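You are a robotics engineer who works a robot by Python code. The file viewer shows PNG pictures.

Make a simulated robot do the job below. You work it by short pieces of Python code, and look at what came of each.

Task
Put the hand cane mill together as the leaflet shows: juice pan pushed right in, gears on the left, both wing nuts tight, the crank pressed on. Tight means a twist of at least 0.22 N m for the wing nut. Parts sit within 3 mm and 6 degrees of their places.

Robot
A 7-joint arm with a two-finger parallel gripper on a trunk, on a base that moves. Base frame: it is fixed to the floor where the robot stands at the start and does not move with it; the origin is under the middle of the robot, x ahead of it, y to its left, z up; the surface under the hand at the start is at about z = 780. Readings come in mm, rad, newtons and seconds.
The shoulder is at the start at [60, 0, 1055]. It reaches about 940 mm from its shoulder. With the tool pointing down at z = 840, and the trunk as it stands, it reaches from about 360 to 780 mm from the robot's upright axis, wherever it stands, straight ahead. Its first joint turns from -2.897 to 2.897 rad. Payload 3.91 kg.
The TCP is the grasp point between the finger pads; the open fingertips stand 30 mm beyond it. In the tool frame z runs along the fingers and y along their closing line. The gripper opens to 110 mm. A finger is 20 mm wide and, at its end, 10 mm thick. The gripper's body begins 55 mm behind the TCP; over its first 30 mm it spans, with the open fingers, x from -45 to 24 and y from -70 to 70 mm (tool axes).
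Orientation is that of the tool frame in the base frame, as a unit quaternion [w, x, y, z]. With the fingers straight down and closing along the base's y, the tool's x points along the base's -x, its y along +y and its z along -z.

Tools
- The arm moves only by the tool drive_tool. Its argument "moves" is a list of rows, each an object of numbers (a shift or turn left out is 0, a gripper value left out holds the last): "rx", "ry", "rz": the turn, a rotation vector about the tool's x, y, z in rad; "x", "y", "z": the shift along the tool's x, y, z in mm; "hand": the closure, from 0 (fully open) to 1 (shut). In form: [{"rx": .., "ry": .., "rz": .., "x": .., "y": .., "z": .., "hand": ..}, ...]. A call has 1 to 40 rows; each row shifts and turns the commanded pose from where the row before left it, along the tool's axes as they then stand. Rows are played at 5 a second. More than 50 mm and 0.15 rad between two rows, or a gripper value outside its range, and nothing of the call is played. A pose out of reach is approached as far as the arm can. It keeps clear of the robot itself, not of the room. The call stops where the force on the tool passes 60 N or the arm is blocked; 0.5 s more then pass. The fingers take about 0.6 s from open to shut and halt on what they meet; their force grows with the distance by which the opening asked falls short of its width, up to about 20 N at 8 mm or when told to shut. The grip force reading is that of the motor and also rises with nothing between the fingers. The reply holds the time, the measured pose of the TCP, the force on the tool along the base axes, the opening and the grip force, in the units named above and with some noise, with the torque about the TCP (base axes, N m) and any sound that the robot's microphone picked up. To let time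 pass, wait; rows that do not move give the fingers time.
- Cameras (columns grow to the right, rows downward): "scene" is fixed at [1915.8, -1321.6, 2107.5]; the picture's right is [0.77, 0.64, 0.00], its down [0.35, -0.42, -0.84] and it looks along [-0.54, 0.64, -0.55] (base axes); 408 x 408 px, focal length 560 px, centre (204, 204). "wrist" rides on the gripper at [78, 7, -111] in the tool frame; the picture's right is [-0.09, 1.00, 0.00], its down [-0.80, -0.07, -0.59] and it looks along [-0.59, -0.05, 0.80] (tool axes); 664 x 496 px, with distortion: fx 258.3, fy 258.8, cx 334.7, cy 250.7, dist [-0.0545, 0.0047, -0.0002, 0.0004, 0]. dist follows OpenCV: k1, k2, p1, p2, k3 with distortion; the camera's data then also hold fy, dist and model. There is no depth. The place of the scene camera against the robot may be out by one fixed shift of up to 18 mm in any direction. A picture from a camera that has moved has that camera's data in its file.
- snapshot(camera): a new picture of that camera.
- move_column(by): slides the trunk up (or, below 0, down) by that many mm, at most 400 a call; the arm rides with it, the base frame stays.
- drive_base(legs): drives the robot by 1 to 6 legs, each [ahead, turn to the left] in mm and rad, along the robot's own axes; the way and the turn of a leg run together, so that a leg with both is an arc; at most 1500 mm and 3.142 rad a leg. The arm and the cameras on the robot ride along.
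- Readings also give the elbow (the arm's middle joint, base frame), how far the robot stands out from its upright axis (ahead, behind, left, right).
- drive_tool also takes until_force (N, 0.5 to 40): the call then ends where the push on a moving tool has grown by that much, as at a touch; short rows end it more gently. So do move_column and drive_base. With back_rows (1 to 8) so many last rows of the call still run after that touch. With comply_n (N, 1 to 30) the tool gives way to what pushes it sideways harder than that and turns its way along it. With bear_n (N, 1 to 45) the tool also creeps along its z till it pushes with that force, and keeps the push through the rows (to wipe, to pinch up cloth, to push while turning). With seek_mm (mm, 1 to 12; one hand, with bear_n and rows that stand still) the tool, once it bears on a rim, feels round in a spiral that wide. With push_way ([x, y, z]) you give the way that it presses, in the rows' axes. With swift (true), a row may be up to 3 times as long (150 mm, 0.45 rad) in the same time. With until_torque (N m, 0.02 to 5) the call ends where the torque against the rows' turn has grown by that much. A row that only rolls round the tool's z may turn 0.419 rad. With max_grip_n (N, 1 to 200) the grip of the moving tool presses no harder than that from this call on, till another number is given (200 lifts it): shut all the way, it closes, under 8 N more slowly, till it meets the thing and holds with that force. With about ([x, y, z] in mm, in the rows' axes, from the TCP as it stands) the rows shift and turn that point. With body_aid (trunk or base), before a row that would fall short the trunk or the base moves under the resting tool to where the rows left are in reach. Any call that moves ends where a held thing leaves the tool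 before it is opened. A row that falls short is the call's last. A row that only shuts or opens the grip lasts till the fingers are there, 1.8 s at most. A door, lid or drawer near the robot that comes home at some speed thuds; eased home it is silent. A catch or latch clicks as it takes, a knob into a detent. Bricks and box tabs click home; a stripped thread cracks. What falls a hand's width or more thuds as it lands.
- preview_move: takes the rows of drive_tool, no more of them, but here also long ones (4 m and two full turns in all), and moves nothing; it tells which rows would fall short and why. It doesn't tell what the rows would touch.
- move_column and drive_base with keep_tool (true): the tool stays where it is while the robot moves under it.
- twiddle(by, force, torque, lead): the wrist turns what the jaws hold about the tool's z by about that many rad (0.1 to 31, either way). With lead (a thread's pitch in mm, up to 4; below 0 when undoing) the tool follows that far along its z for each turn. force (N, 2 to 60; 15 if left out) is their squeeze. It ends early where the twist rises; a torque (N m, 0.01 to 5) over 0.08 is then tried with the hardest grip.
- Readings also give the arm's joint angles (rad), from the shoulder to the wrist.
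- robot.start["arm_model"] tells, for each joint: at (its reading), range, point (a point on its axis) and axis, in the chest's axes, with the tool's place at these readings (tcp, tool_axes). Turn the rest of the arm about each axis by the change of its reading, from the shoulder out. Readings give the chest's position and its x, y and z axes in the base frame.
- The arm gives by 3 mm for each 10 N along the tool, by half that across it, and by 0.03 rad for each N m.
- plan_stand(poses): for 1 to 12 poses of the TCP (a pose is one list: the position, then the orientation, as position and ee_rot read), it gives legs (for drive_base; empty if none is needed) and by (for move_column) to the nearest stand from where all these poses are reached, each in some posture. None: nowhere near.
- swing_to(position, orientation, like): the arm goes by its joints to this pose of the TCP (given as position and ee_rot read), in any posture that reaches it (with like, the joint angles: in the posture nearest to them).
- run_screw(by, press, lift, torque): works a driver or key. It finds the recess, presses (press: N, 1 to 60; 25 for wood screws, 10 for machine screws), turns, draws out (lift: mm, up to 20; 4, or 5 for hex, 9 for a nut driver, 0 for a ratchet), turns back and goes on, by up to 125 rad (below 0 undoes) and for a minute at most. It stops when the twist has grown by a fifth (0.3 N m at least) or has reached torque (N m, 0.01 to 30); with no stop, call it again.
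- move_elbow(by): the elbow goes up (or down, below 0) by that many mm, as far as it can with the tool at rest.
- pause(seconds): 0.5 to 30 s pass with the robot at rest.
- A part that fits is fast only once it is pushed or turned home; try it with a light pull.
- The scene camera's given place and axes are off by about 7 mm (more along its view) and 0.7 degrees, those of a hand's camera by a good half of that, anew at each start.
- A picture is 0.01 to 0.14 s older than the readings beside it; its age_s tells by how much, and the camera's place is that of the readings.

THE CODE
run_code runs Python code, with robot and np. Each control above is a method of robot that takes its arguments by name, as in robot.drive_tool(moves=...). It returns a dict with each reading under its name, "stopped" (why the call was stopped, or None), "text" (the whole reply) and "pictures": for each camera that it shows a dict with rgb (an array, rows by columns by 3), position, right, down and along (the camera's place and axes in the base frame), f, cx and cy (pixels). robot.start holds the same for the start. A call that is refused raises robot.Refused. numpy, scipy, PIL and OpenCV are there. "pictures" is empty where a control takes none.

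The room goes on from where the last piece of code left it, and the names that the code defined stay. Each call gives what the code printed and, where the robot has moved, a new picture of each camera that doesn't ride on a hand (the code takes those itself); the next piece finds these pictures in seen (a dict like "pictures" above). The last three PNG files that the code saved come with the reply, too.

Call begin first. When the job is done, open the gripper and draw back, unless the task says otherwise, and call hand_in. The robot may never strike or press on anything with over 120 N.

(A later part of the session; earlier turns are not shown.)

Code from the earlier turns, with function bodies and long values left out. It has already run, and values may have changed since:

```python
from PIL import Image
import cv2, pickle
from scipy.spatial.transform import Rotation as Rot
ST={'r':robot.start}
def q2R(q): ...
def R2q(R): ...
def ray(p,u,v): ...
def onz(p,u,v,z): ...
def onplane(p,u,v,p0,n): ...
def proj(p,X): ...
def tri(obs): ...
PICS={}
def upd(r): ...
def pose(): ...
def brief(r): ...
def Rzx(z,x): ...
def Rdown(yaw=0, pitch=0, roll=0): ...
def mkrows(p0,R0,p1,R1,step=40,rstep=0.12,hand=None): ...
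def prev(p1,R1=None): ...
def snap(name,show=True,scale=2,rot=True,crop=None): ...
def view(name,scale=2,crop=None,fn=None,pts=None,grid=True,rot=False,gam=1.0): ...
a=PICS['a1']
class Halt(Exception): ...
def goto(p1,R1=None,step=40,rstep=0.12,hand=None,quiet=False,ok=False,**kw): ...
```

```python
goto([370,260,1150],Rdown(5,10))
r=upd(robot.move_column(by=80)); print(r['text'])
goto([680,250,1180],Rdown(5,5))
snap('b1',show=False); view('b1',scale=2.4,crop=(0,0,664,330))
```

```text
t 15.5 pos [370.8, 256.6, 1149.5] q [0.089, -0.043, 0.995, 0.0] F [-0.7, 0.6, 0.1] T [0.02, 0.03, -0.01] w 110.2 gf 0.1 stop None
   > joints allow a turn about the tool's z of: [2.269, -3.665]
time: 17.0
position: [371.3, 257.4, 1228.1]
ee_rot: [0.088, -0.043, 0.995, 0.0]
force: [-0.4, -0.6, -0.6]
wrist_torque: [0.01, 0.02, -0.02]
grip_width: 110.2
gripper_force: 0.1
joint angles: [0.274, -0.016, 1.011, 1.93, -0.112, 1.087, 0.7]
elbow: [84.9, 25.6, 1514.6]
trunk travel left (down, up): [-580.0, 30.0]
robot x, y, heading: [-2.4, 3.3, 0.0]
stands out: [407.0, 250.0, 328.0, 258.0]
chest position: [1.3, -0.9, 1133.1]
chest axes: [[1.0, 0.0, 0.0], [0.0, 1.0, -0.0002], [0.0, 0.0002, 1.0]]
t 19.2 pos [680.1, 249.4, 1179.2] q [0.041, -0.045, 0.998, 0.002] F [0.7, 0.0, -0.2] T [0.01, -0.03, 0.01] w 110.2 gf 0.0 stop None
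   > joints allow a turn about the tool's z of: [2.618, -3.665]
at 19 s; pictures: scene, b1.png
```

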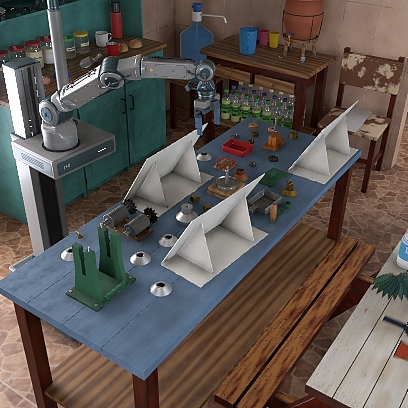

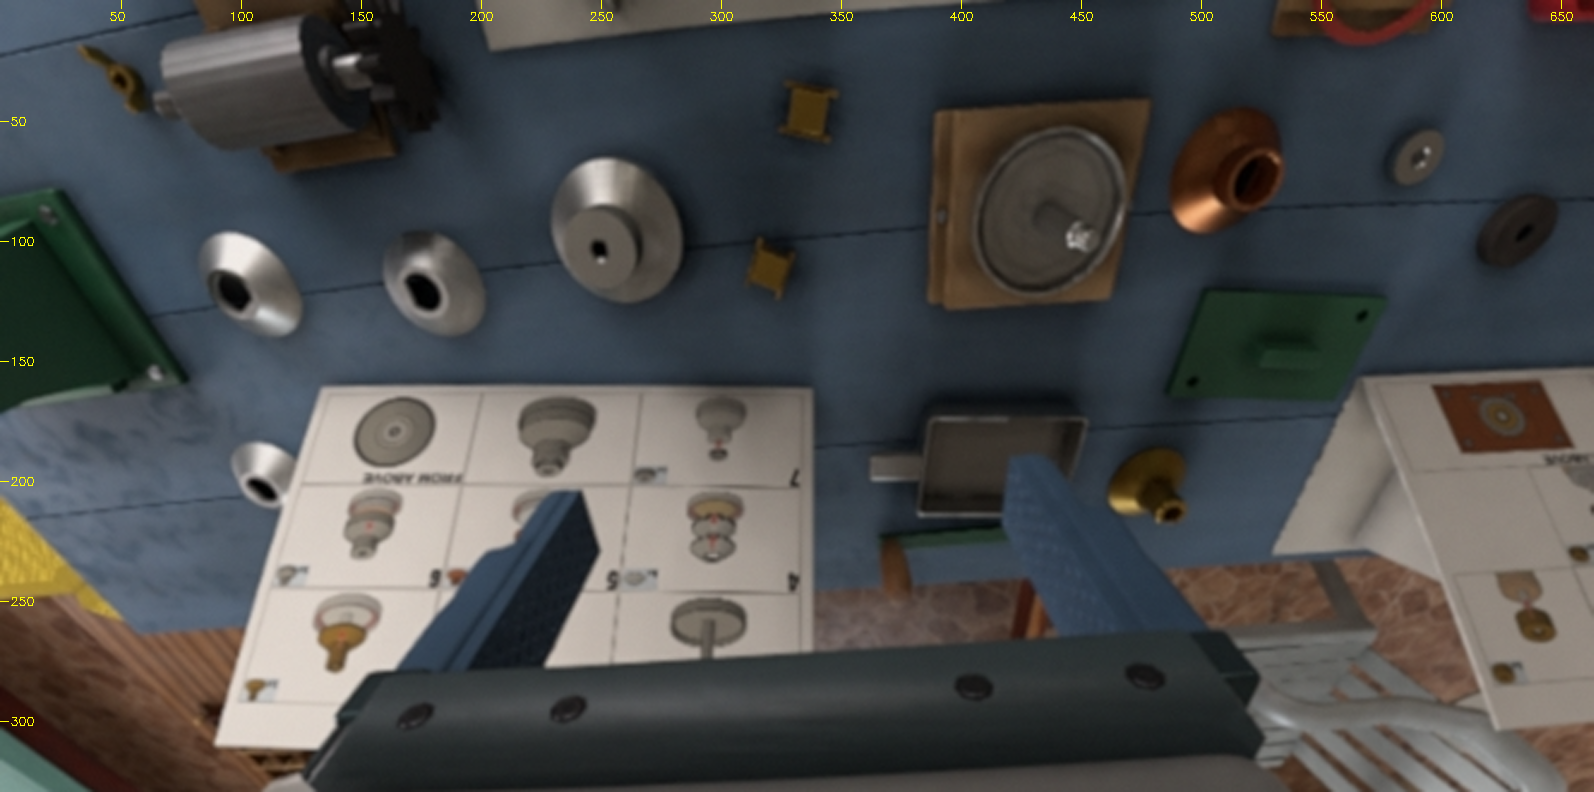

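```python
goto([720,380,1170],Rdown(5,25))
snap('b2',show=False); view('b2',scale=2.4,crop=(0,0,664,330))
goto([700,50,1180],Rdown(5,0))
snap('b3',show=False); view('b3',scale=2.4,crop=(0,0,664,330))
goto([620,-330,1180],Rdown(5,0))
snap('b4',show=False); view('b4',scale=2.4,crop=(0,0,664,330))
```

```text
t 20.5 pos [718.7, 381.7, 1172.2] q [0.217, -0.041, 0.975, 0.013] F [0.0, -0.7, 0.3] T [0.02, 0.0, 0.01] w 110.2 gf 0.1 stop None
   > joints allow a turn about the tool's z of: [2.443, -3.665]
t 22.8 pos [700.5, 49.9, 1182.2] q [0.002, -0.046, 0.999, -0.001] F [0.0, -0.2, -0.7] T [0.0, -0.02, 0.01] w 110.2 gf 0.1 stop None
   > joints allow a turn about the tool's z of: [2.967, -3.316]
t 25.4 pos [615.6, -328.2, 1177.8] q [0.002, -0.042, 0.999, -0.001] F [0.2, 0.4, -0.5] T [0.04, -0.01, 0.02] w 110.2 gf 0.0 stop None
   > joints allow a turn about the tool's z of: [3.665, -2.793]
at 25 s; pictures: scene, b2.png, b3.png, b4.png
```

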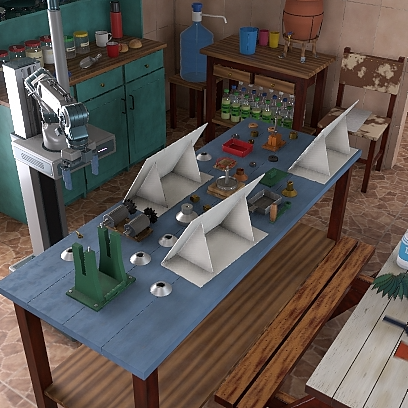

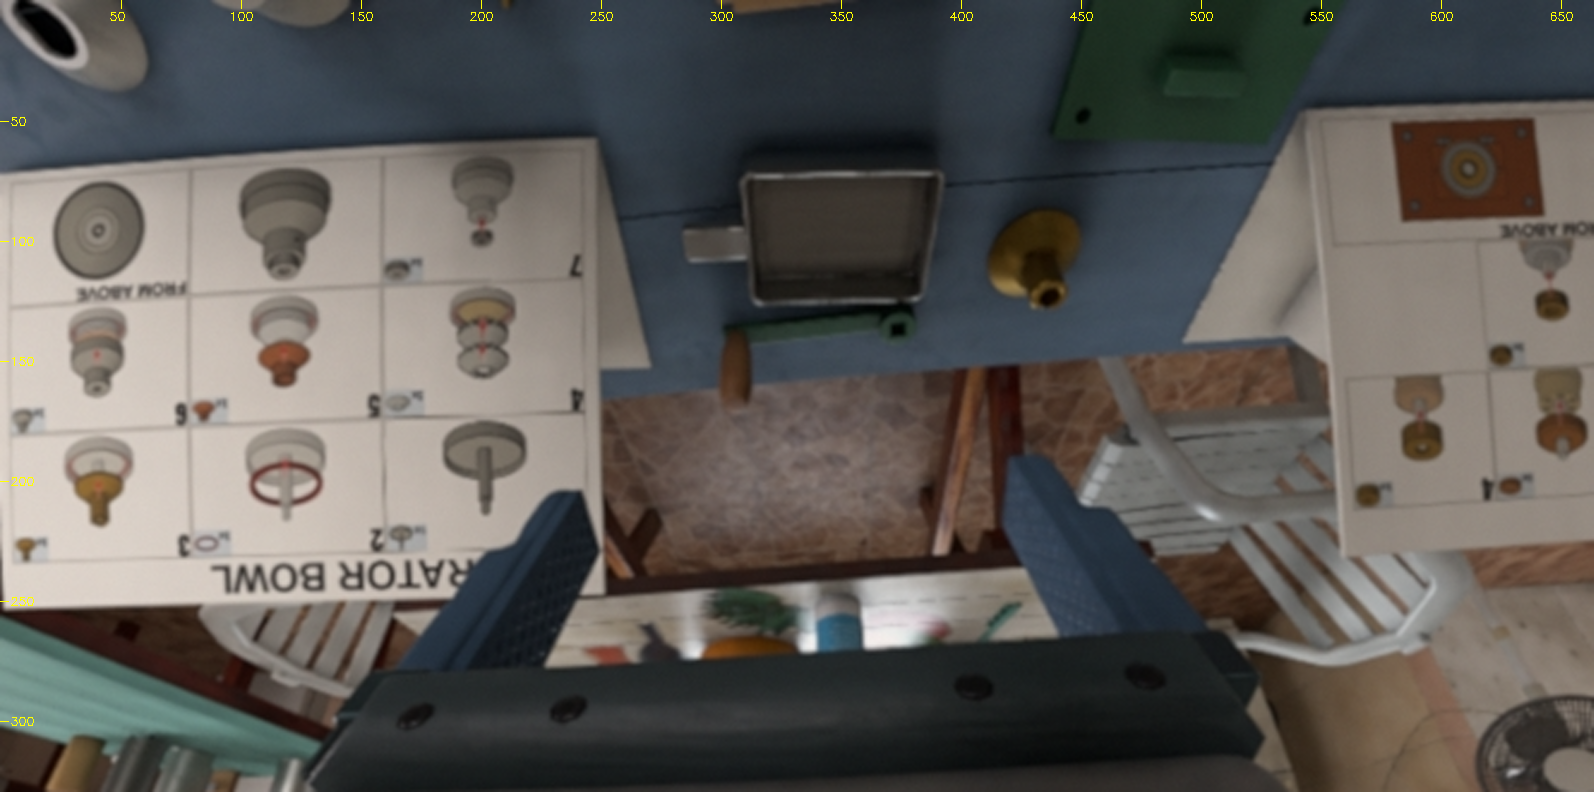

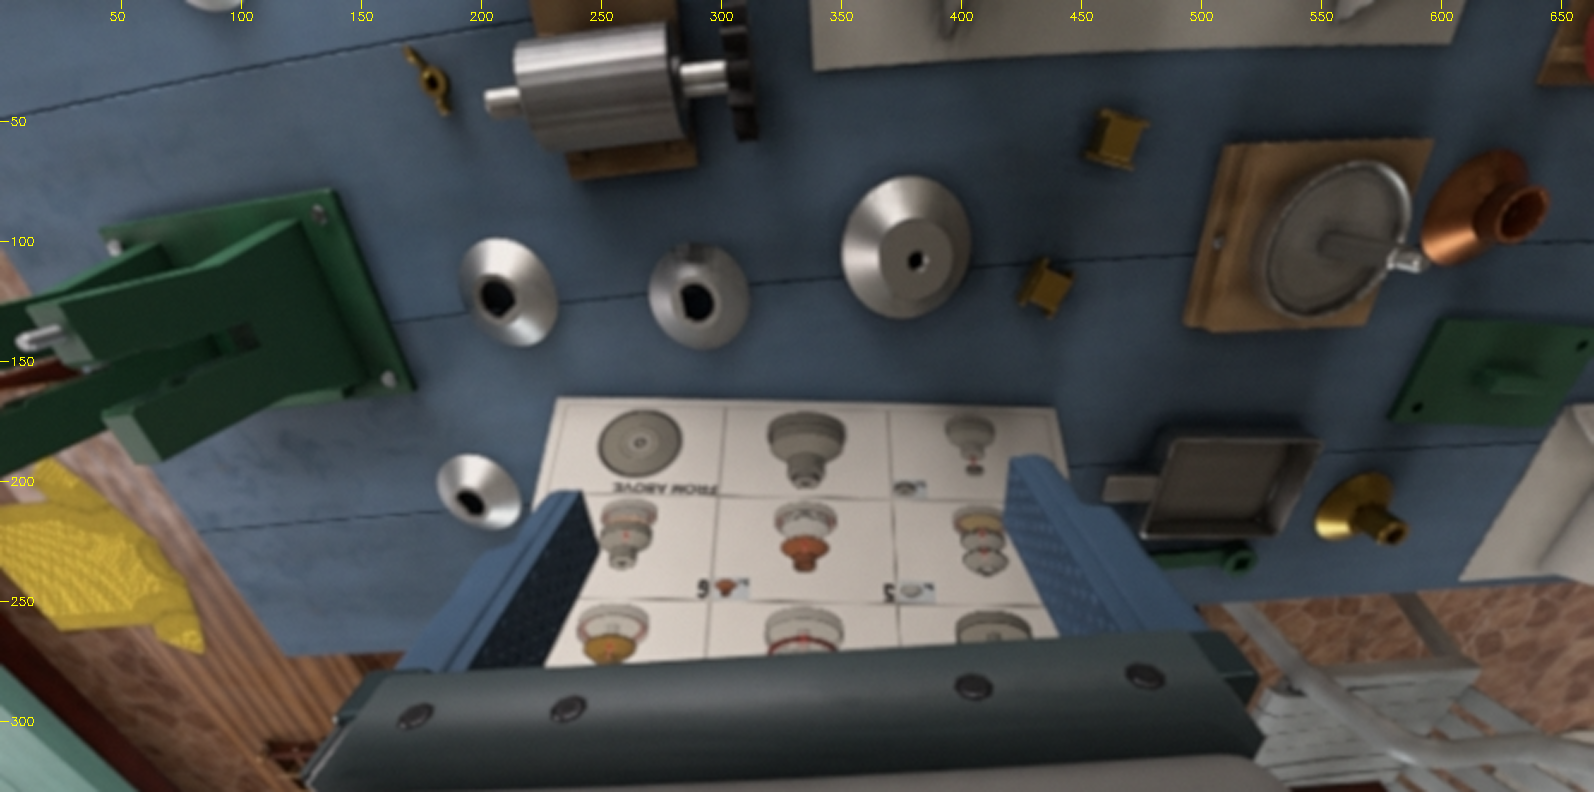

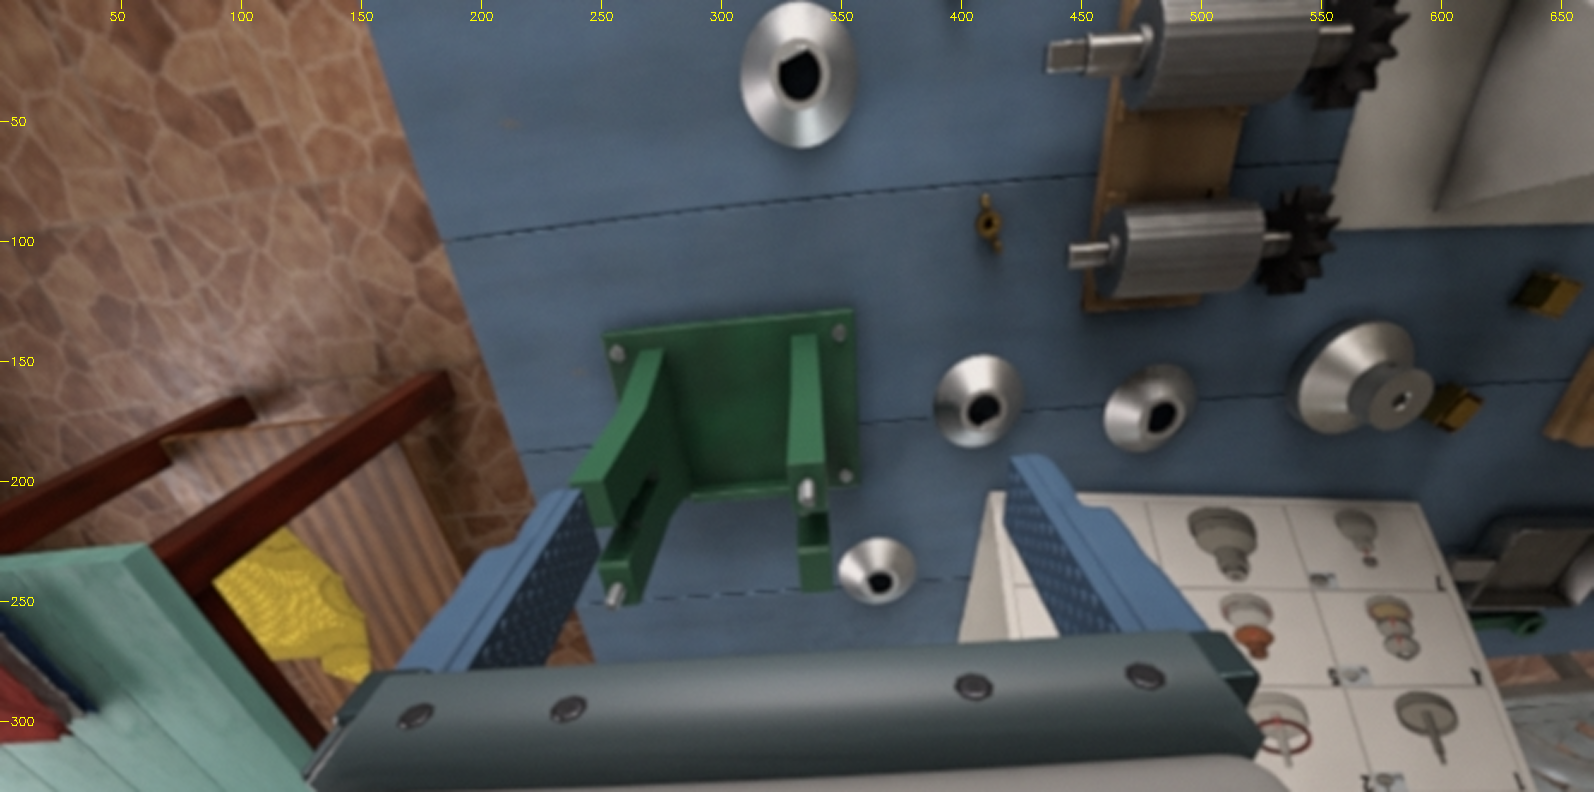

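```python
b1,b2,b3,b4,w0=[PICS[k] for k in ['b1','b2','b3','b4','w0']]
def T(name,*obs,sc=2.4):
    X,res=tri([(PICS[n],(u+.5)/sc-.5,(v+.5)/sc-.5) for n,u,v in obs]); print(name,X.round(1),res); return X
T('studL',('b4',806,495),('b3',22,342))
T('screwFL',('b4',839,332),('b3',319,213),('b1',48,214))
T('screwBL',('b4',846,476),('b3',389,378),('b1',155,373))
T('screwFR',('b4',617,353),('b3',113,246))
T('nut2',('b4',988,223),('b3',433,82),('b1',123,80))
T('blk1',('b1',809,112),('b3',1117,138),('b4',1560,295))
T('blk2',('b1',771,268),('b3',1048,287),('b4',1462,408))
T('caphole1',('b1',1192,381),('b2',1082,116),('b3',1416,407))
T('caphole2',('b1',1362,316),('b3',1581,345))
T('panc1',('b1',927,417),('b2',744,175),('b3',1175,440))
T('panc2',('b1',1087,419),('b2',942,173),('b3',1323,440))
T('panc3',('b1',919,514),('b2',753,303),('b3',1143,537))
T('spout1',('b1',871,456),('b2',683,227),('b3',1104,477))
T('crankhole',('b2',898,327),('b3',1241,560),('b4',1530,626))
T('crankhandle',('b2',736,398),('b1',897,588))
T('rolshaft',('b3',487,103),('b4',1071,256))
T('cone1',('b3',497,296),('b4',984,409),('b1',233,291))
T('leaf2 bl',('b3',1056,409),('b1',813,389),('b2',597,138),('b4',1420,503))
T('leaf2 br',('b3',557,398),('b1',321,387),('b4',989,491))
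print('leaf2 top',onplane(b1,216/2.4,746/2.4,[0,0,1054],[0,0,1]),onplane(b2,605/2.4,595/2.4,[0,0,1054],[0,0,1]))
print('leaf3',onz(b2,1306/2.4,111/2.4,780),onz(b2,1342/2.4,556/2.4,1054))
print('leaf1 base',onz(b3,814/2.4,70/2.4,780),onz(b3,1452/2.4,43/2.4,780))
print('leaf1 top',onz(a,551,226,1054),onz(a,183,252,1054))
print('table',onz(w0,93,163,780),onz(w0,600,63,780),onz(b4,370/2.4,0,780),onz(b4,595/2.4,660/2.4,780),onz(b3,283/2.4,657/2.4,780),onz(b2,1100/2.4,357/2.4,780))
print('nut1',onz(w0,277,151,785),'cone',onz(w0,235,188,795),onz(b4,800/2.4,75/2.4,795))
```

```text
studL [ 683.  -326.4 1002.1] [[-0.0, 0.1], [-0.0, -0.1]]
screwFL [ 651.1 -300.5  785.7] [[0.1, -1.3], [0.8, 1.1], [-0.6, 0.4]]
screwBL [ 770.5 -291.   787.7] [[0.1, -1.1], [0.4, 1.0], [-0.4, 0.2]]
screwFR [ 664.3 -472.8  790.5] [[0.2, -1.1], [0.1, 1.2]]
nut2 [ 578.2 -195.4  778.7] [[0.1, -0.9], [0.7, 0.9], [-0.5, 0.2]]
blk1 [609.6 256.1 797.4] [[-0.6, -0.3], [0.8, 0.5], [-0.3, -0.2]]
blk2 [701.6 229.8 795.6] [[-0.4, -0.2], [0.7, 0.2], [-0.3, -0.0]]
caphole1 [787.4 581.3 782.9] [[-0.1, 0.5], [0.2, -1.0], [0.1, 0.2]]
caphole2 [729.1 703.5 781.9] [[-0.0, -0.0], [0.0, 0.0]]
panc1 [812.9 357.6 805.1] [[1.0, 0.8], [-0.8, -0.4], [-0.5, -0.5]]
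panc2 [811.6 488.7 806.5] [[-0.0, 0.2], [-0.0, -1.3], [0.1, 0.6]]
panc3 [904.3 359.  809.4] [[-0.3, 0.7], [0.1, -0.6], [0.2, -0.2]]
spout1 [852.  312.7 796. ] [[-0.2, 0.2], [0.2, 0.0], [0.1, -0.2]]
crankhole [942.6 478.6 791.7] [[0.0, -0.7], [-0.2, 0.9], [0.3, -0.3]]
crankhandle [958.3 340.5 851.5] [[-0.4, -1.5], [0.3, 1.3]]
rolshaft [ 593.6 -145.9  820.2] [[-0.0, 1.1], [0.4, -0.9]]
cone1 [ 709.5 -180.7  791.6] [[0.6, 0.8], [0.1, -1.1], [-0.4, 0.5]]
leaf2 bl [799.  262.6 779.9] [[0.1, 0.4], [0.2, 0.3], [-0.3, -0.2], [-0.0, -0.4]]
leaf2 br [ 792.2 -158.9  775.7] [[0.1, 0.4], [-0.1, 0.2], [0.1, -0.6]]
leaf2 top [ 917.578 -130.009 1054.   ] [ 924.46   267.877 1054.   ]
leaf3 [782.785 737.898 780.   ] [ 909.434  721.71  1054.   ]
leaf1 base [575.926  55.625 780.   ] [545.269 473.972 780.   ]
leaf1 top [ 483.318  445.836 1054.   ] [ 515.322   60.858 1054.   ]
table [ 416.505 -596.782  780.   ] [336.483 292.171 780.   ] [ 449.37  -596.906  780.   ] [ 996.272 -559.803  780.   ] [1082.808 -549.143  780.   ] [989.498 677.935 780.   ]
nut1 [ 433.11  -237.543  785.   ] cone [ 489.831 -329.337  795.   ] [ 496.819 -329.032  795.   ]
at 25 s; pictures: none, as the robot has not moved
```

```python
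def shot(name,pos,R,**kw):
    goto(pos,R,quiet=True,**kw)
    rs=[upd(robot.pause(seconds=0.5))]
    p=snap(name,show=False); return p
CAL=[]
for i,(pos,R) in enumerate([([560,-200,1150],Rdown(0,0)),([560,-200,1120],Rdown(50,0)),([560,-200,1120],Rdown(100,0)),([540,-200,1120],Rdown(100,20)),([540,-200,1120],Rdown(140,-10)),
     ([540,-200,1120],Rdown(60,-20)),([540,-200,1120],Rdown(0,-20)),([560,-200,1120],Rdown(-50,0)),([560,-200,1120],Rdown(-100,0)),([560,-200,1120],Rdown(-140,-10)),([560,-200,1120],Rdown(-90,20)),([560,-200,1120],Rdown(-40,25)),([560,-200,1120],Rdown(0,25,15))]):
    shot('c%d'%i,pos,R); CAL.append('c%d'%i); print(i,ST['r']['position'],ST['r']['joint angles'])
def sheet(names,fn='sheet.png',cols=3,h=300,sc=0.8):
    ims=[cv2.resize(PICS[n]['rgb'][:h],None,fx=sc,fy=sc,interpolation=cv2.INTER_AREA) for n in names]
    while len(ims)%cols: ims.append(ims[0]*0)
    Image.fromarray(np.vstack([np.hstack(ims[i:i+cols]) for i in range(0,len(ims),cols)])).save(fn)
sheet(CAL)
```

```text
0 [560.0, -202.0, 1151.6] [0.88, 0.562, 0.74, 1.504, -0.389, 1.234, -0.087]
1 [564.5, -198.7, 1119.8] [0.983, 0.674, 0.932, 1.55, -0.567, 1.215, -0.819]
2 [560.9, -199.5, 1119.3] [1.089, 0.757, 1.126, 1.569, -0.709, 1.272, -1.597]
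3 [538.3, -200.7, 1120.6] [1.199, 0.883, 1.211, 1.492, -0.483, 1.393, -1.738]
4 [541.6, -199.8, 1119.7] [1.253, 0.742, 1.304, 1.772, -0.913, 1.145, -2.131]
5 [538.2, -200.8, 1120.6] [0.862, 0.635, 0.874, 1.609, -0.803, 1.375, -0.82]
6 [539.0, -200.4, 1119.5] [0.777, 0.717, 0.707, 1.379, -0.482, 1.567, -0.03]
7 [561.7, -199.1, 1120.2] [0.782, 0.548, 0.574, 1.562, -0.316, 1.124, 0.733]
8 [559.9, -201.0, 1119.4] [0.651, 0.513, 0.38, 1.564, -0.209, 1.108, 1.525]
9 [559.4, -199.4, 1119.8] [0.644, 0.459, 0.274, 1.641, 0.045, 0.974, 2.019]
10 [561.3, -201.1, 1120.4] [0.452, 0.457, 0.264, 1.669, -0.546, 1.019, 1.639]
11 [558.3, -199.2, 1120.4] [0.703, 0.34, 0.461, 1.902, -0.585, 0.595, 0.84]
12 [560.9, -200.1, 1120.1] [1.326, 0.642, 1.093, 1.794, -0.229, 0.717, -0.325]
at 58 s; pictures: scene, sheet.png
```

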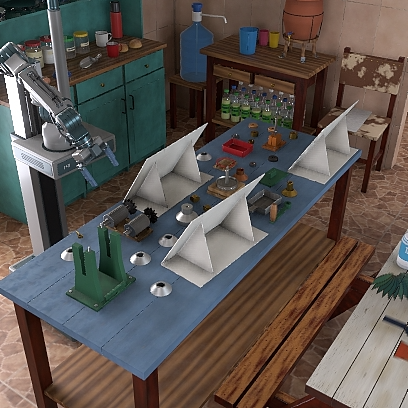

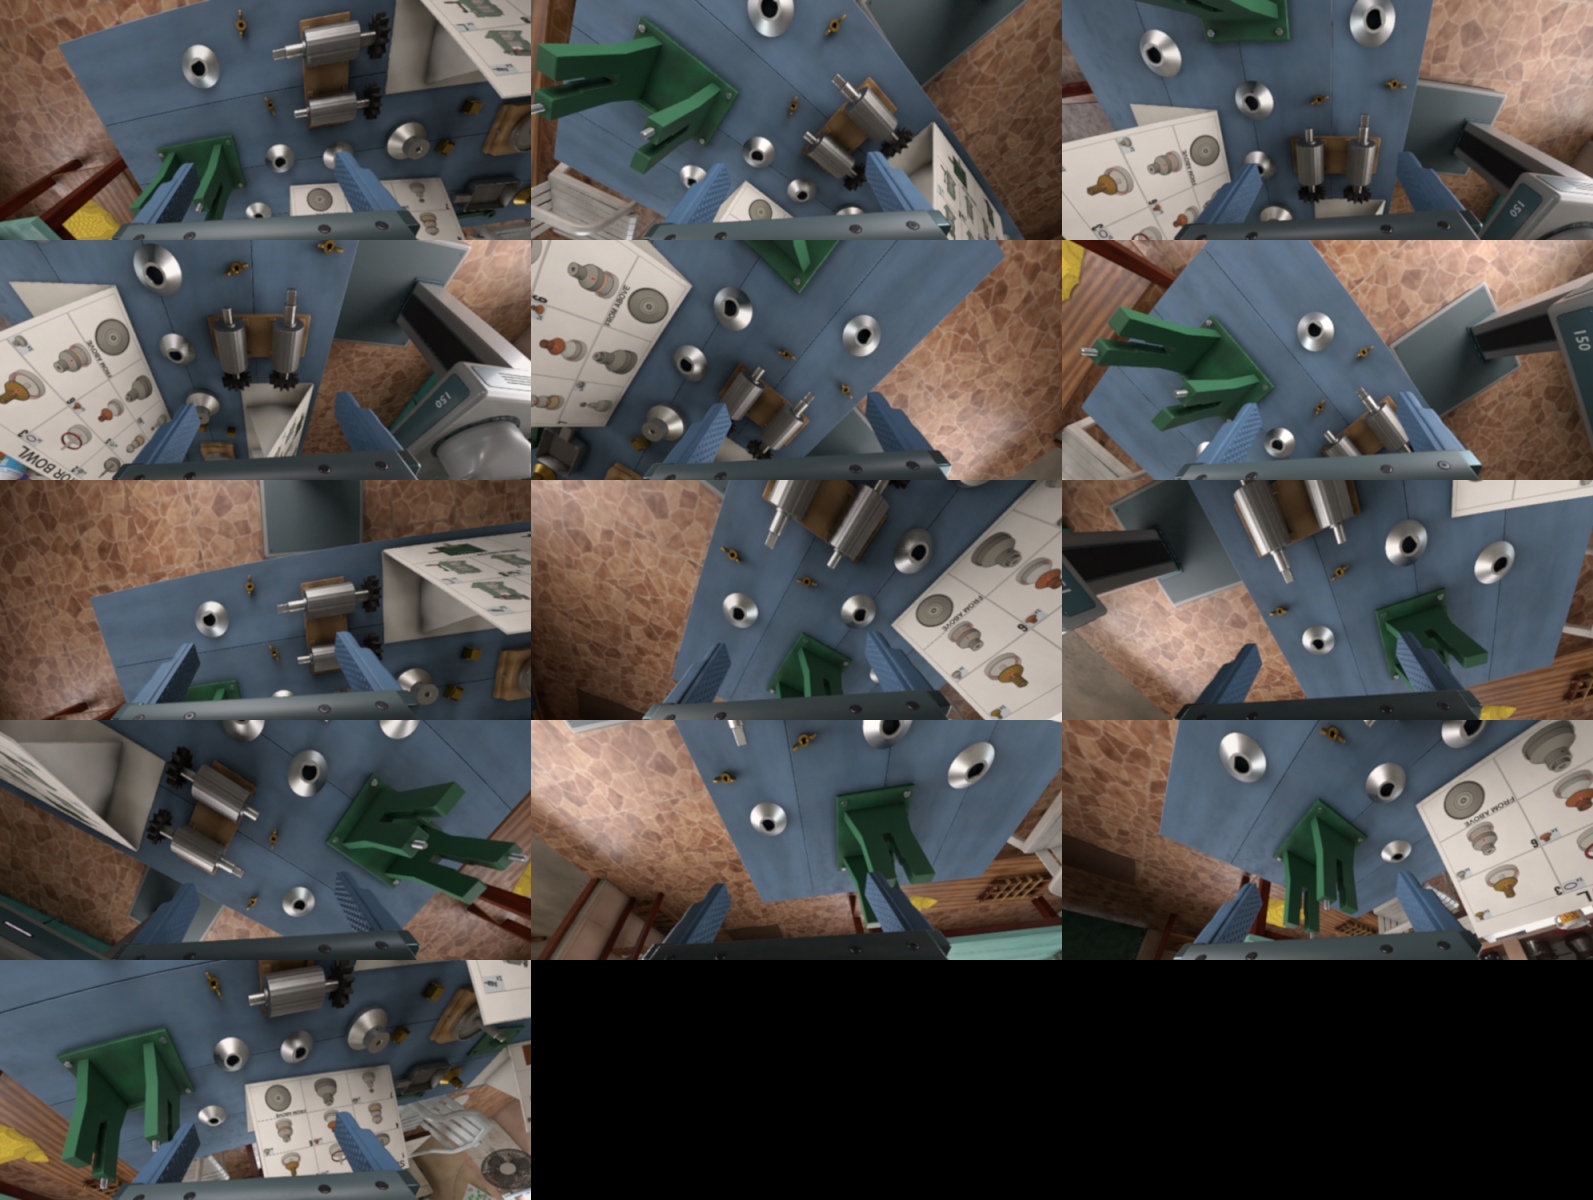

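```python
from scipy.optimize import least_squares
import time as _t
mask=np.full((496,664),255,np.uint8)
cv2.fillPoly(mask,[np.array([[0,496],[0,400],[60,400],[120,315],[150,275],[195,225],[228,198],[248,198],[255,232],[235,272],[432,262],[414,218],[416,185],[440,185],[470,208],[500,255],[535,270],[545,320],[600,400],[664,400],[664,496]])],0)
sift=cv2.SIFT_create(contrastThreshold=0.012)
def feats(p):
    g=cv2.cvtColor(p['rgb'],cv2.COLOR_RGB2GRAY); g2=cv2.resize(g,None,fx=2,fy=2,interpolation=cv2.INTER_CUBIC)
    k,d=sift.detectAndCompute(g2,cv2.resize(mask,None,fx=2,fy=2))
    uv=(np.array([x.pt for x in k])+.5-.25)/2-.5
    d=np.sqrt(d/d.sum(1,keepdims=True))
    return uv,d.astype(np.float32),np.array([x.size for x in k])/2
KK=np.array([[258.3,0,334.7],[0,258.8,250.7],[0,0,1]]); DD=np.array(PICS['c0']['dist'])
def und(uv): 
    xy=cv2.undistortPointsIter(np.array(uv,float).reshape(-1,1,2),KK,DD,None,None,(3,100,1e-9))[:,0]
    return np.c_[xy,np.ones(len(xy))]
def camR(p): return np.stack([p['right'],p['down'],p['along']],1)
names=CAL+['w0','a1','b1','b2','b3','b4','a2','a3','a5','a6']
FE={n:feats(PICS[n]) for n in names}
M=[]
bf=cv2.BFMatcher()
for i,n1 in enumerate(names):
  for j,n2 in enumerate(names):
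    if j<=i: continue
    m=bf.knnMatch(FE[n1][1],FE[n2][1],k=2)
    idx=np.array([(x.queryIdx,x.trainIdx) for x,y in m if x.distance<0.75*y.distance and FE[n1][2][x.queryIdx]<14])
    if len(idx)<5: continue
    x1=und(FE[n1][0][idx[:,0]]);x2=und(FE[n2][0][idx[:,1]])
    d1=x1@camR(PICS[n1]).T; d2=x2@camR(PICS[n2]).T
    d1/=np.linalg.norm(d1,axis=1)[:,None];d2/=np.linalg.norm(d2,axis=1)[:,None]
    t=PICS[n2]['position']-PICS[n1]['position']
    e=np.einsum('ij,ij->i',np.cross(d1,d2),np.tile(t,(len(d1),1)))/np.sqrt((np.cross(t,d1)**2).sum(1)+(np.cross(t,d2)**2).sum(1))
    g=np.abs(e)<0.025
    if g.sum()>=6 and g.mean()>0.4: M.append((i,j,idx[g],x1[g],x2[g]))
print(len(M),sum(len(m[2]) for m in M))
# tracks
par={}
def find(a):
    while par.setdefault(a,a)!=a: a=par[a]
    return a
for i,j,idx,_,_ in M:
    for k1,k2 in idx:
        ka=(i,)+tuple(FE[names[i]][0][k1].round(2)); kb=(j,)+tuple(FE[names[j]][0][k2].round(2))
        par[find(ka)]=find(kb)
from collections import defaultdict
G=defaultdict(list)
for k in list(par): G[find(k)].append(k)
TR=[g for g in G.values() if len({k[0] for k in g})==len(g) and len(g)>=3]
print(len(TR),np.bincount([len(g) for g in TR]))
print(np.bincount([k[0] for g in TR for k in g]))
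```

```text
159 15084
2059 [   0    0    0 1102  540  207  102   47   23   15   12    3    4    3    0    1]
[479 248 356 362 442 442 750 549 329 261 482 337 272 413 260 167 228 189 458 330 252 259 151]
at 58 s; pictures: none, as the robot has not moved
```

```python
oi=np.array([k[0] for g in TR for k in g]); ot=np.array([t for t,g in enumerate(TR) for k in g]); ouv=np.array([k[1:] for g in TR for k in g])
ox=und(ouv)
Rs=np.array([camR(PICS[n]) for n in names]); Ps=np.array([PICS[n]['position'] for n in names])
NI=len(names)
def cams(x):
    dR=Rot.from_rotvec(x[:3]).as_matrix(); dt=x[3:6]
    e=x[6:].reshape(NI,6)
    R=Rot.from_rotvec(e[:,:3]).as_matrix()@Rs@dR
    P=Ps+Rs@dt+e[:,3:]
    return R,P
def resid(x,keep,w0=None,ret=False):
    R,P=cams(x); i=oi[keep];t=ot[keep]
    d=np.einsum('nij,nj->ni',R[i],ox[keep]); d/=np.linalg.norm(d,axis=1)[:,None]
    Mx=np.eye(3)-d[:,:,None]*d[:,None,:]
    w=np.ones(len(i))
    for it in range(2):
        A=np.zeros((len(TR),3,3));b=np.zeros((len(TR),3))
        np.add.at(A,t,Mx*w[:,None,None]);np.add.at(b,t,np.einsum('nij,nj->ni',Mx,P[i])*w[:,None])
        X=np.linalg.solve(A+1e-9*np.eye(3),b[:,:,None])[:,:,0]
        w=1e5/np.maximum(((X[t]-P[i])**2).sum(1),1e4)
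    c=np.einsum('nji,nj->ni',R[i],X[t]-P[i])
    r=(c[:,:2]/c[:,2:]-ox[keep][:,:2])*258
    if ret: return r,c[:,2],X
    return r
keep=np.ones(len(oi),bool)
x=np.zeros(6+6*NI)
r,z,X=resid(x,keep,ret=True)
bad=np.zeros(len(TR),bool); bad[ot[(np.linalg.norm(r,axis=1)>6)|(z<100)]]=True
# need decent parallax
dd=np.einsum('nij,nj->ni',Rs[oi],ox); dd/=np.linalg.norm(dd,axis=1)[:,None]
md=np.zeros((len(TR),3)); np.add.at(md,ot,dd); md/=np.bincount(ot)[:,None]
bad|=np.linalg.norm(md,axis=1)>0.9997
keep=~bad[ot]; print(keep.sum(),np.sqrt((r[keep]**2).mean()))
def F(x):
    r=resid(x,keep).ravel()/0.4
    r=np.sign(r)*np.sqrt(2*(np.sqrt(1+r*r)-1))
    e=x[6:].reshape(NI,6)
    return np.r_[r,(e[:,:3]/0.002).ravel(),(e[:,3:]/0.4).ravel(),x[:3]/0.01,x[3:6]/5]
t0=_t.time()
for rnd in range(2):
    sol=least_squares(F,x,x_scale=np.tile([.002]*3+[1]*3,NI+1),max_nfev=6); x=sol.x
    r,z,X=resid(x,keep,ret=True)
    print(np.degrees(x[:3]),x[3:6],np.sqrt((r**2).mean()),np.median(np.abs(r)),_t.time()-t0)
    bad[ot[keep][np.linalg.norm(r,axis=1)>1.2]]=True; keep=~bad[ot]
e=x[6:].reshape(NI,6); print(np.c_[np.degrees(e[:,:3]),e[:,3:]])
C=np.linalg.inv(sol.jac.T@sol.jac); print(np.degrees(np.sqrt(np.diag(C))[:3]),np.sqrt(np.diag(C))[3:6])
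```

```text
7050 1.0837929796758106
[-0.125  0.101 -0.392] [ 2.759  4.897 -4.925] 0.4838416742239185 0.1423311349224014 17.786343336105347
[-0.113  0.097 -0.385] [ 2.764  5.096 -4.909] 0.2475002811405564 0.12186042566952843 23.65040612220764
[[ 0.101  0.11  -0.028  0.088 -0.467  0.105]
 [ 0.084 -0.06  -0.063  0.016  0.366 -0.116]
 [ 0.054 -0.089  0.004 -0.208  0.593  0.055]
 [ 0.087 -0.043 -0.108 -0.388  0.022  0.045]
 [ 0.038 -0.061 -0.039  0.101  0.215  1.005]
 [ 0.102  0.041 -0.157  0.453  0.268  1.547]
 [-0.037  0.006 -0.082 -0.223  0.095 -0.403]
 [ 0.133  0.079  0.01   0.1   -0.141 -0.495]
 [ 0.054 -0.008  0.116  0.589  0.209 -1.603]
 [ 0.086  0.065  0.037 -0.195 -0.248 -0.605]
 [ 0.084  0.114  0.065  0.893  0.177  0.195]
 [ 0.098  0.077  0.085 -0.509  0.146  0.168]
 [ 0.004 -0.084 -0.022 -0.232 -0.004  0.344]
 [ 0.005  0.028 -0.012  0.316  0.445  0.286]
 [-0.022 -0.057 -0.053 -0.233  0.344 -0.259]
 [-0.003  0.046 -0.009 -0.709 -0.289  0.222]
 [-0.044  0.179  0.045  0.449  0.916 -0.272]
 [ 0.016  0.016  0.082  0.073 -0.255 -0.413]
 [ 0.062  0.014 -0.09  -0.411 -0.945  0.162]
 [ 0.003 -0.073 -0.047  0.066 -0.914  1.387]
 [ 0.046 -0.076  0.109 -0.551 -0.795  0.226]
 [-0.086 -0.064  0.032  0.966  0.054 -0.953]
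 [ 0.042 -0.204  0.071 -0.452  0.208 -0.626]]
[0.029 0.031 0.032] [0.126 0.246 0.31 ]
at 58 s; pictures: none, as the robot has not moved
```

```python
HE=x[:6].copy()
def fix(p,e=None):
    if 'raw' not in p: p['raw']=(camR(p).copy(),np.array(p['position']).copy())
    R0,P0=p['raw']; R=R0@Rot.from_rotvec(HE[:3]).as_matrix(); P=P0+R0@HE[3:6]
    if e is not None: R=Rot.from_rotvec(e[:3]).as_matrix()@R; P=P+e[3:]
    p['right'],p['down'],p['along']=R.T; p['position']=P; return p
for n in PICS: fix(PICS[n])
for k,n in enumerate(names): fix(PICS[n],e[k])
def snap(name,show=True,scale=2.4,crop=(0,0,664,330)):
    r=robot.snapshot(camera='wrist'); p=fix(r['pictures']['wrist']); PICS[name]=p; p['tcp']=pose(); p['w']=ST['r']['grip_width']
    if show: view(name,scale=scale,crop=crop)
    return p
# camera in the tool frame
L=[]
for n in CAL:
    pp=PICS[n]; t,R=pp['tcp']; R0,P0=pp['raw']; L.append(np.r_[R.T@(P0-t),Rot.from_matrix(R.T@R0).as_rotvec()])
L=np.array(L); print(L.mean(0),L.std(0))
Rc=Rot.from_rotvec(L.mean(0)[3:]).as_matrix(); Pc=L.mean(0)[:3]
TC=dict(PICS['c0']); TC.pop('raw'); TC['right'],TC['down'],TC['along']=Rc.T; TC['position']=Pc; TC0=dict(TC); fix(TC)
print(TC['position'])
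avg=np.mean([PICS[n]['rgb'] for n in names],0).astype(np.uint8); TC['rgb']=avg
pts=[[sx*10,sy*55.1,z] for sx in(-1,1) for sy in (-1,1) for z in (30,)]+[[sx*10,sy*65.1,30] for sx in(1,) for sy in (-1,1)]
print(proj(TC,pts),proj(TC0,pts))
view(TC,scale=6,crop=(190,170,470,290),pts=proj(TC,pts),fn='v.png')
view('a6',scale=6,crop=(190,170,470,290),pts=proj(TC,pts),fn='v2.png')
```

```text
[  78.302    7.117 -110.715   -0.481   -0.526    1.597] [1.16  1.037 1.016 0.001 0.002 0.002]
[  76.881    9.768 -117.691]
[[250.263 229.498]
 [415.379 217.962]
 [241.722 202.602]
 [418.608 189.223]
 [226.56  203.88 ]
 [435.048 188.123]] [[252.335 237.764]
 [422.36  224.992]
 [243.457 210.61 ]
 [426.012 195.839]
 [227.83  211.995]
 [442.966 194.598]]
at 58 s; pictures: v.png, v2.png
```

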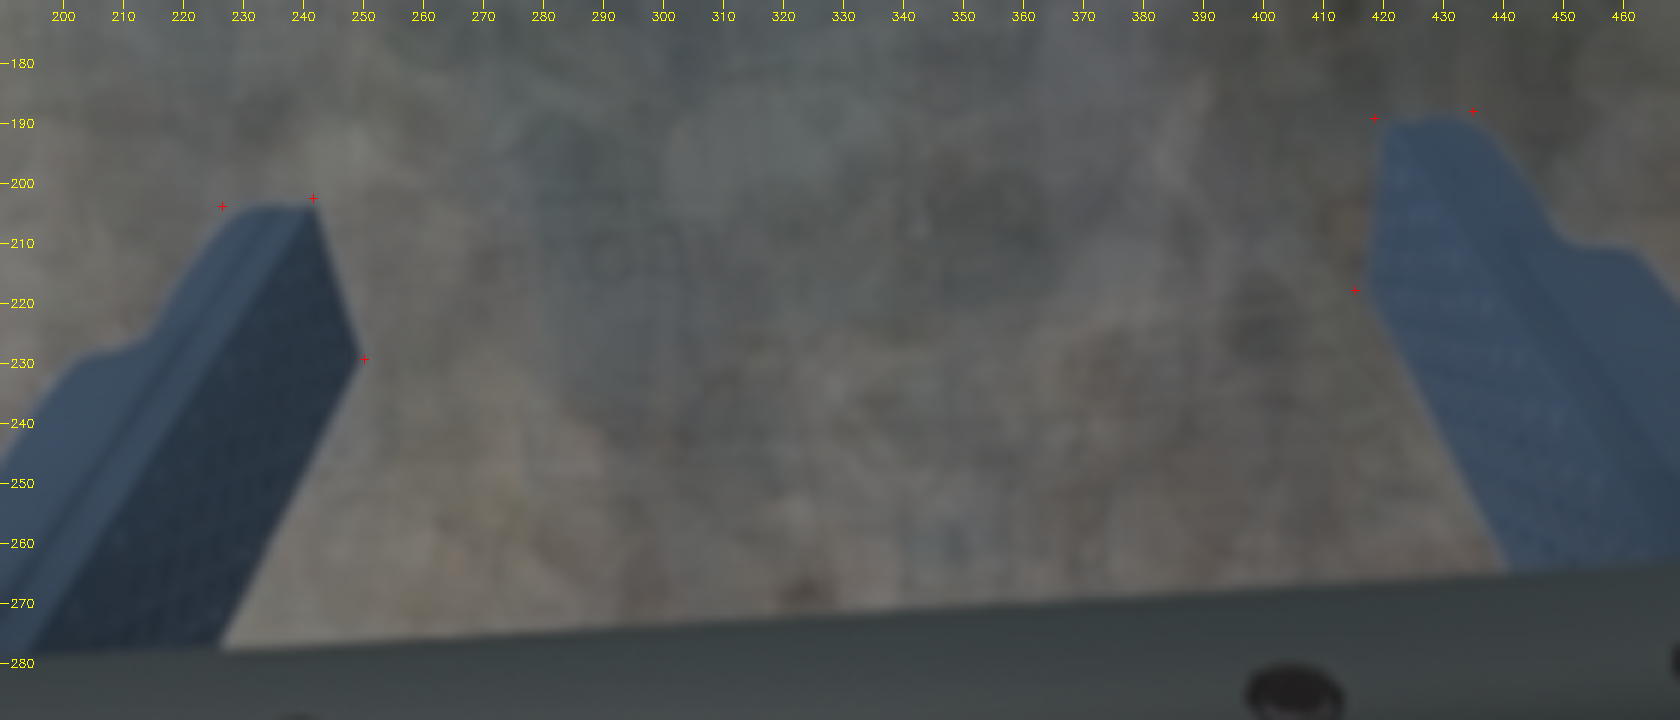

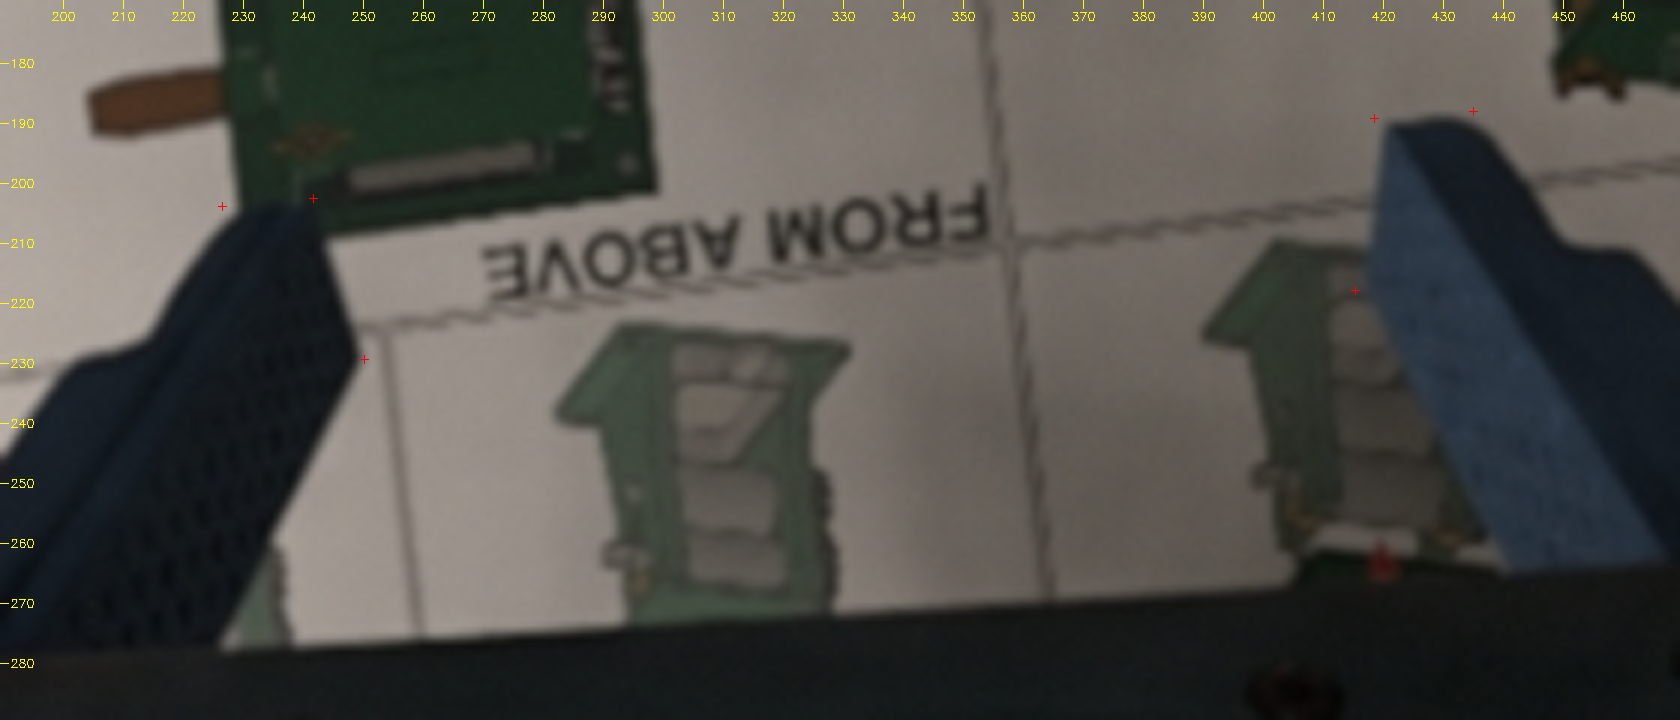

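```python
PcN=np.array([78.3,7.1,-110.7])
def camtcp(p):
    R0,P0=p['raw']; R=R0@Rc.T; return P0-R@PcN,R
goto([560,-200,1120],Rdown(0,0))
for i in range(5):
    r=upd(robot.pause(seconds=1)); p_=snap('t',show=False); print(r['position'],r['ee_rot'],camtcp(p_)[0],r['chest position'])
for mv in [dict(x=20),dict(x=-20),dict(y=20),dict(y=-20),dict(z=20),dict(z=-20),dict(x=0.5),dict(x=0.5),dict(x=0.5),dict(x=0.5),dict(x=-2)]:
    r=upd(robot.drive_tool(moves=[mv])); p_=snap('t',show=False); print(mv,r['position'],r['ee_rot'],camtcp(p_)[0],r['chest position'])
```

```text
t 59.4 pos [559.7, -198.8, 1120.9] q [0.0, -0.001, 1.0, 0.0] F [-0.1, 0.7, 0.0] T [0.0, -0.01, 0.04] w 110.2 gf 0.0 stop None
   > joints allow a turn about the tool's z of: [3.491, -3.316]
[560.4, -199.4, 1119.1] [0.001, -0.002, 1.0, 0.0] [ 560.861 -199.156 1119.606] [0.0, -0.2, 1134.6]
[560.3, -199.4, 1119.1] [0.0, -0.002, 1.0, 0.0] [ 560.861 -199.156 1119.606] [0.0, -0.2, 1134.6]
[560.3, -199.4, 1119.1] [0.0, -0.002, 1.0, 0.0] [ 560.861 -199.156 1119.606] [0.0, -0.2, 1134.6]
[560.3, -199.4, 1119.1] [0.001, -0.002, 1.0, 0.0] [ 560.861 -199.156 1119.606] [0.0, -0.2, 1134.6]
[560.3, -199.4, 1119.1] [0.001, -0.002, 1.0, 0.0] [ 560.861 -199.156 1119.606] [0.0, -0.2, 1134.6]
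{'x': 20} [539.9, -199.2, 1120.6] [0.001, -0.002, 1.0, 0.0] [ 539.53  -199.32  1118.872] [0.5, -0.1, 1134.9]
{'x': -20} [560.7, -198.4, 1120.2] [-0.002, -0.001, 1.0, 0.003] [ 560.117 -197.585 1119.227] [-0.3, -0.1, 1135.0]
{'y': 20} [560.3, -179.4, 1119.3] [-0.001, 0.0, 1.0, 0.003] [ 559.799 -180.894 1121.207] [0.0, -0.2, 1134.9]
{'y': -20} [561.0, -200.6, 1118.9] [-0.002, -0.001, 1.0, 0.003] [ 561.789 -198.829 1118.514] [0.0, -0.0, 1135.0]
{'z': 20} [561.2, -201.9, 1099.5] [-0.001, -0.001, 1.0, 0.003] [ 560.041 -200.356 1100.033] [0.0, -0.2, 1135.0]
{'z': -20} [560.9, -201.8, 1119.5] [-0.001, -0.001, 1.0, 0.003] [ 561.914 -200.324 1121.033] [0.1, -0.3, 1134.9]
{'x': 0.5} [560.8, -201.7, 1119.6] [-0.001, -0.001, 1.0, 0.003] [ 561.741 -200.165 1121.16 ] [-0.2, -0.1, 1134.9]
{'x': 0.5} [558.7, -201.2, 1119.2] [-0.001, -0.001, 1.0, 0.003] [ 560.092 -200.379 1120.753] [-0.1, -0.2, 1134.9]
{'x': 0.5} [556.7, -200.3, 1120.0] [-0.001, -0.001, 1.0, 0.003] [ 558.692 -199.769 1120.053] [-0.1, -0.2, 1134.9]
{'x': 0.5} [556.7, -200.4, 1120.0] [-0.001, -0.001, 1.0, 0.003] [ 558.678 -199.869 1120.039] [0.0, -0.2, 1134.9]
{'x': -2} [559.2, -200.7, 1119.5] [-0.001, -0.001, 1.0, 0.003] [ 560.382 -200.184 1119.76 ] [-0.1, -0.2, 1134.9]
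at 71 s; pictures: scene
```

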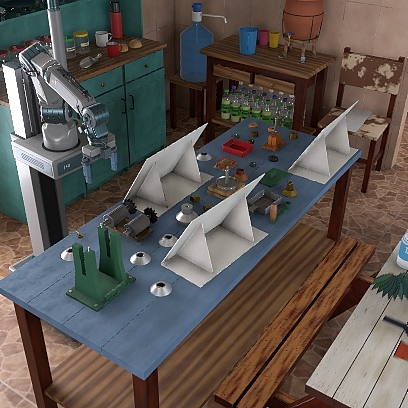

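```python
EST={'p':None,'R':None}
def sync(w=1.0,p_=None):
    pm,Rm=pose()
    if p_ is not None: pm=(pm+camtcp(p_)[0])/2
    if EST['p'] is None or w>=1: EST['p'],EST['R']=pm,Rm; return
    EST['p']=EST['p']+w*(pm-EST['p'])
    EST['R']=Rot.from_rotvec(w*Rot.from_matrix(Rm@EST['R'].T).as_rotvec()).as_matrix()@EST['R']
def goto(p1,R1=None,step=40,rstep=0.12,hand=None,quiet=False,ok=False,blend=0.4,still=0,**kw):
    p0,R0=EST['p'],EST['R']
    if R1 is None: R1=R0
    rows=mkrows(p0,R0,p1,R1,step,rstep,hand)+[dict(x=0.)]*still
    for i in range(0,len(rows),40):
        r=upd(robot.drive_tool(moves=rows[i:i+40],**kw))
        bad=r['stopped'] or 'out of reach' in r['text']
        if bad: break
    EST['p'],EST['R']=np.array(p1,float),R1
    if bad or any(k in kw for k in('comply_n','bear_n')): sync()
    else:
        err=np.linalg.norm(pose()[0]-EST['p'])
        if err>6 and blend: print('!! pose error',pose()[0]-EST['p']); sync()
        else: sync(blend)
    if not quiet or bad: brief(r)
    if bad and not ok: raise Halt('move ended early')
    return r
def rel(d,R1=None,**kw): return goto(EST['p']+np.array(d,float),R1,**kw)
def shot(name,pos,R,show=False,**kw):
    goto(pos,R,quiet=True,still=2,**kw)
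    p_=snap(name,show=show); return p_
sync()
shot('f1',[640,-385,1080],Rdown(4.5,25),True)
shot('f2',[570,-390,980],Rdown(4.5,45),True)
shot('f3',[570,-390,900],Rdown(4.5,45),True)
```

```text
at 76 s; pictures: scene, f1.png, f2.png, f3.png
```

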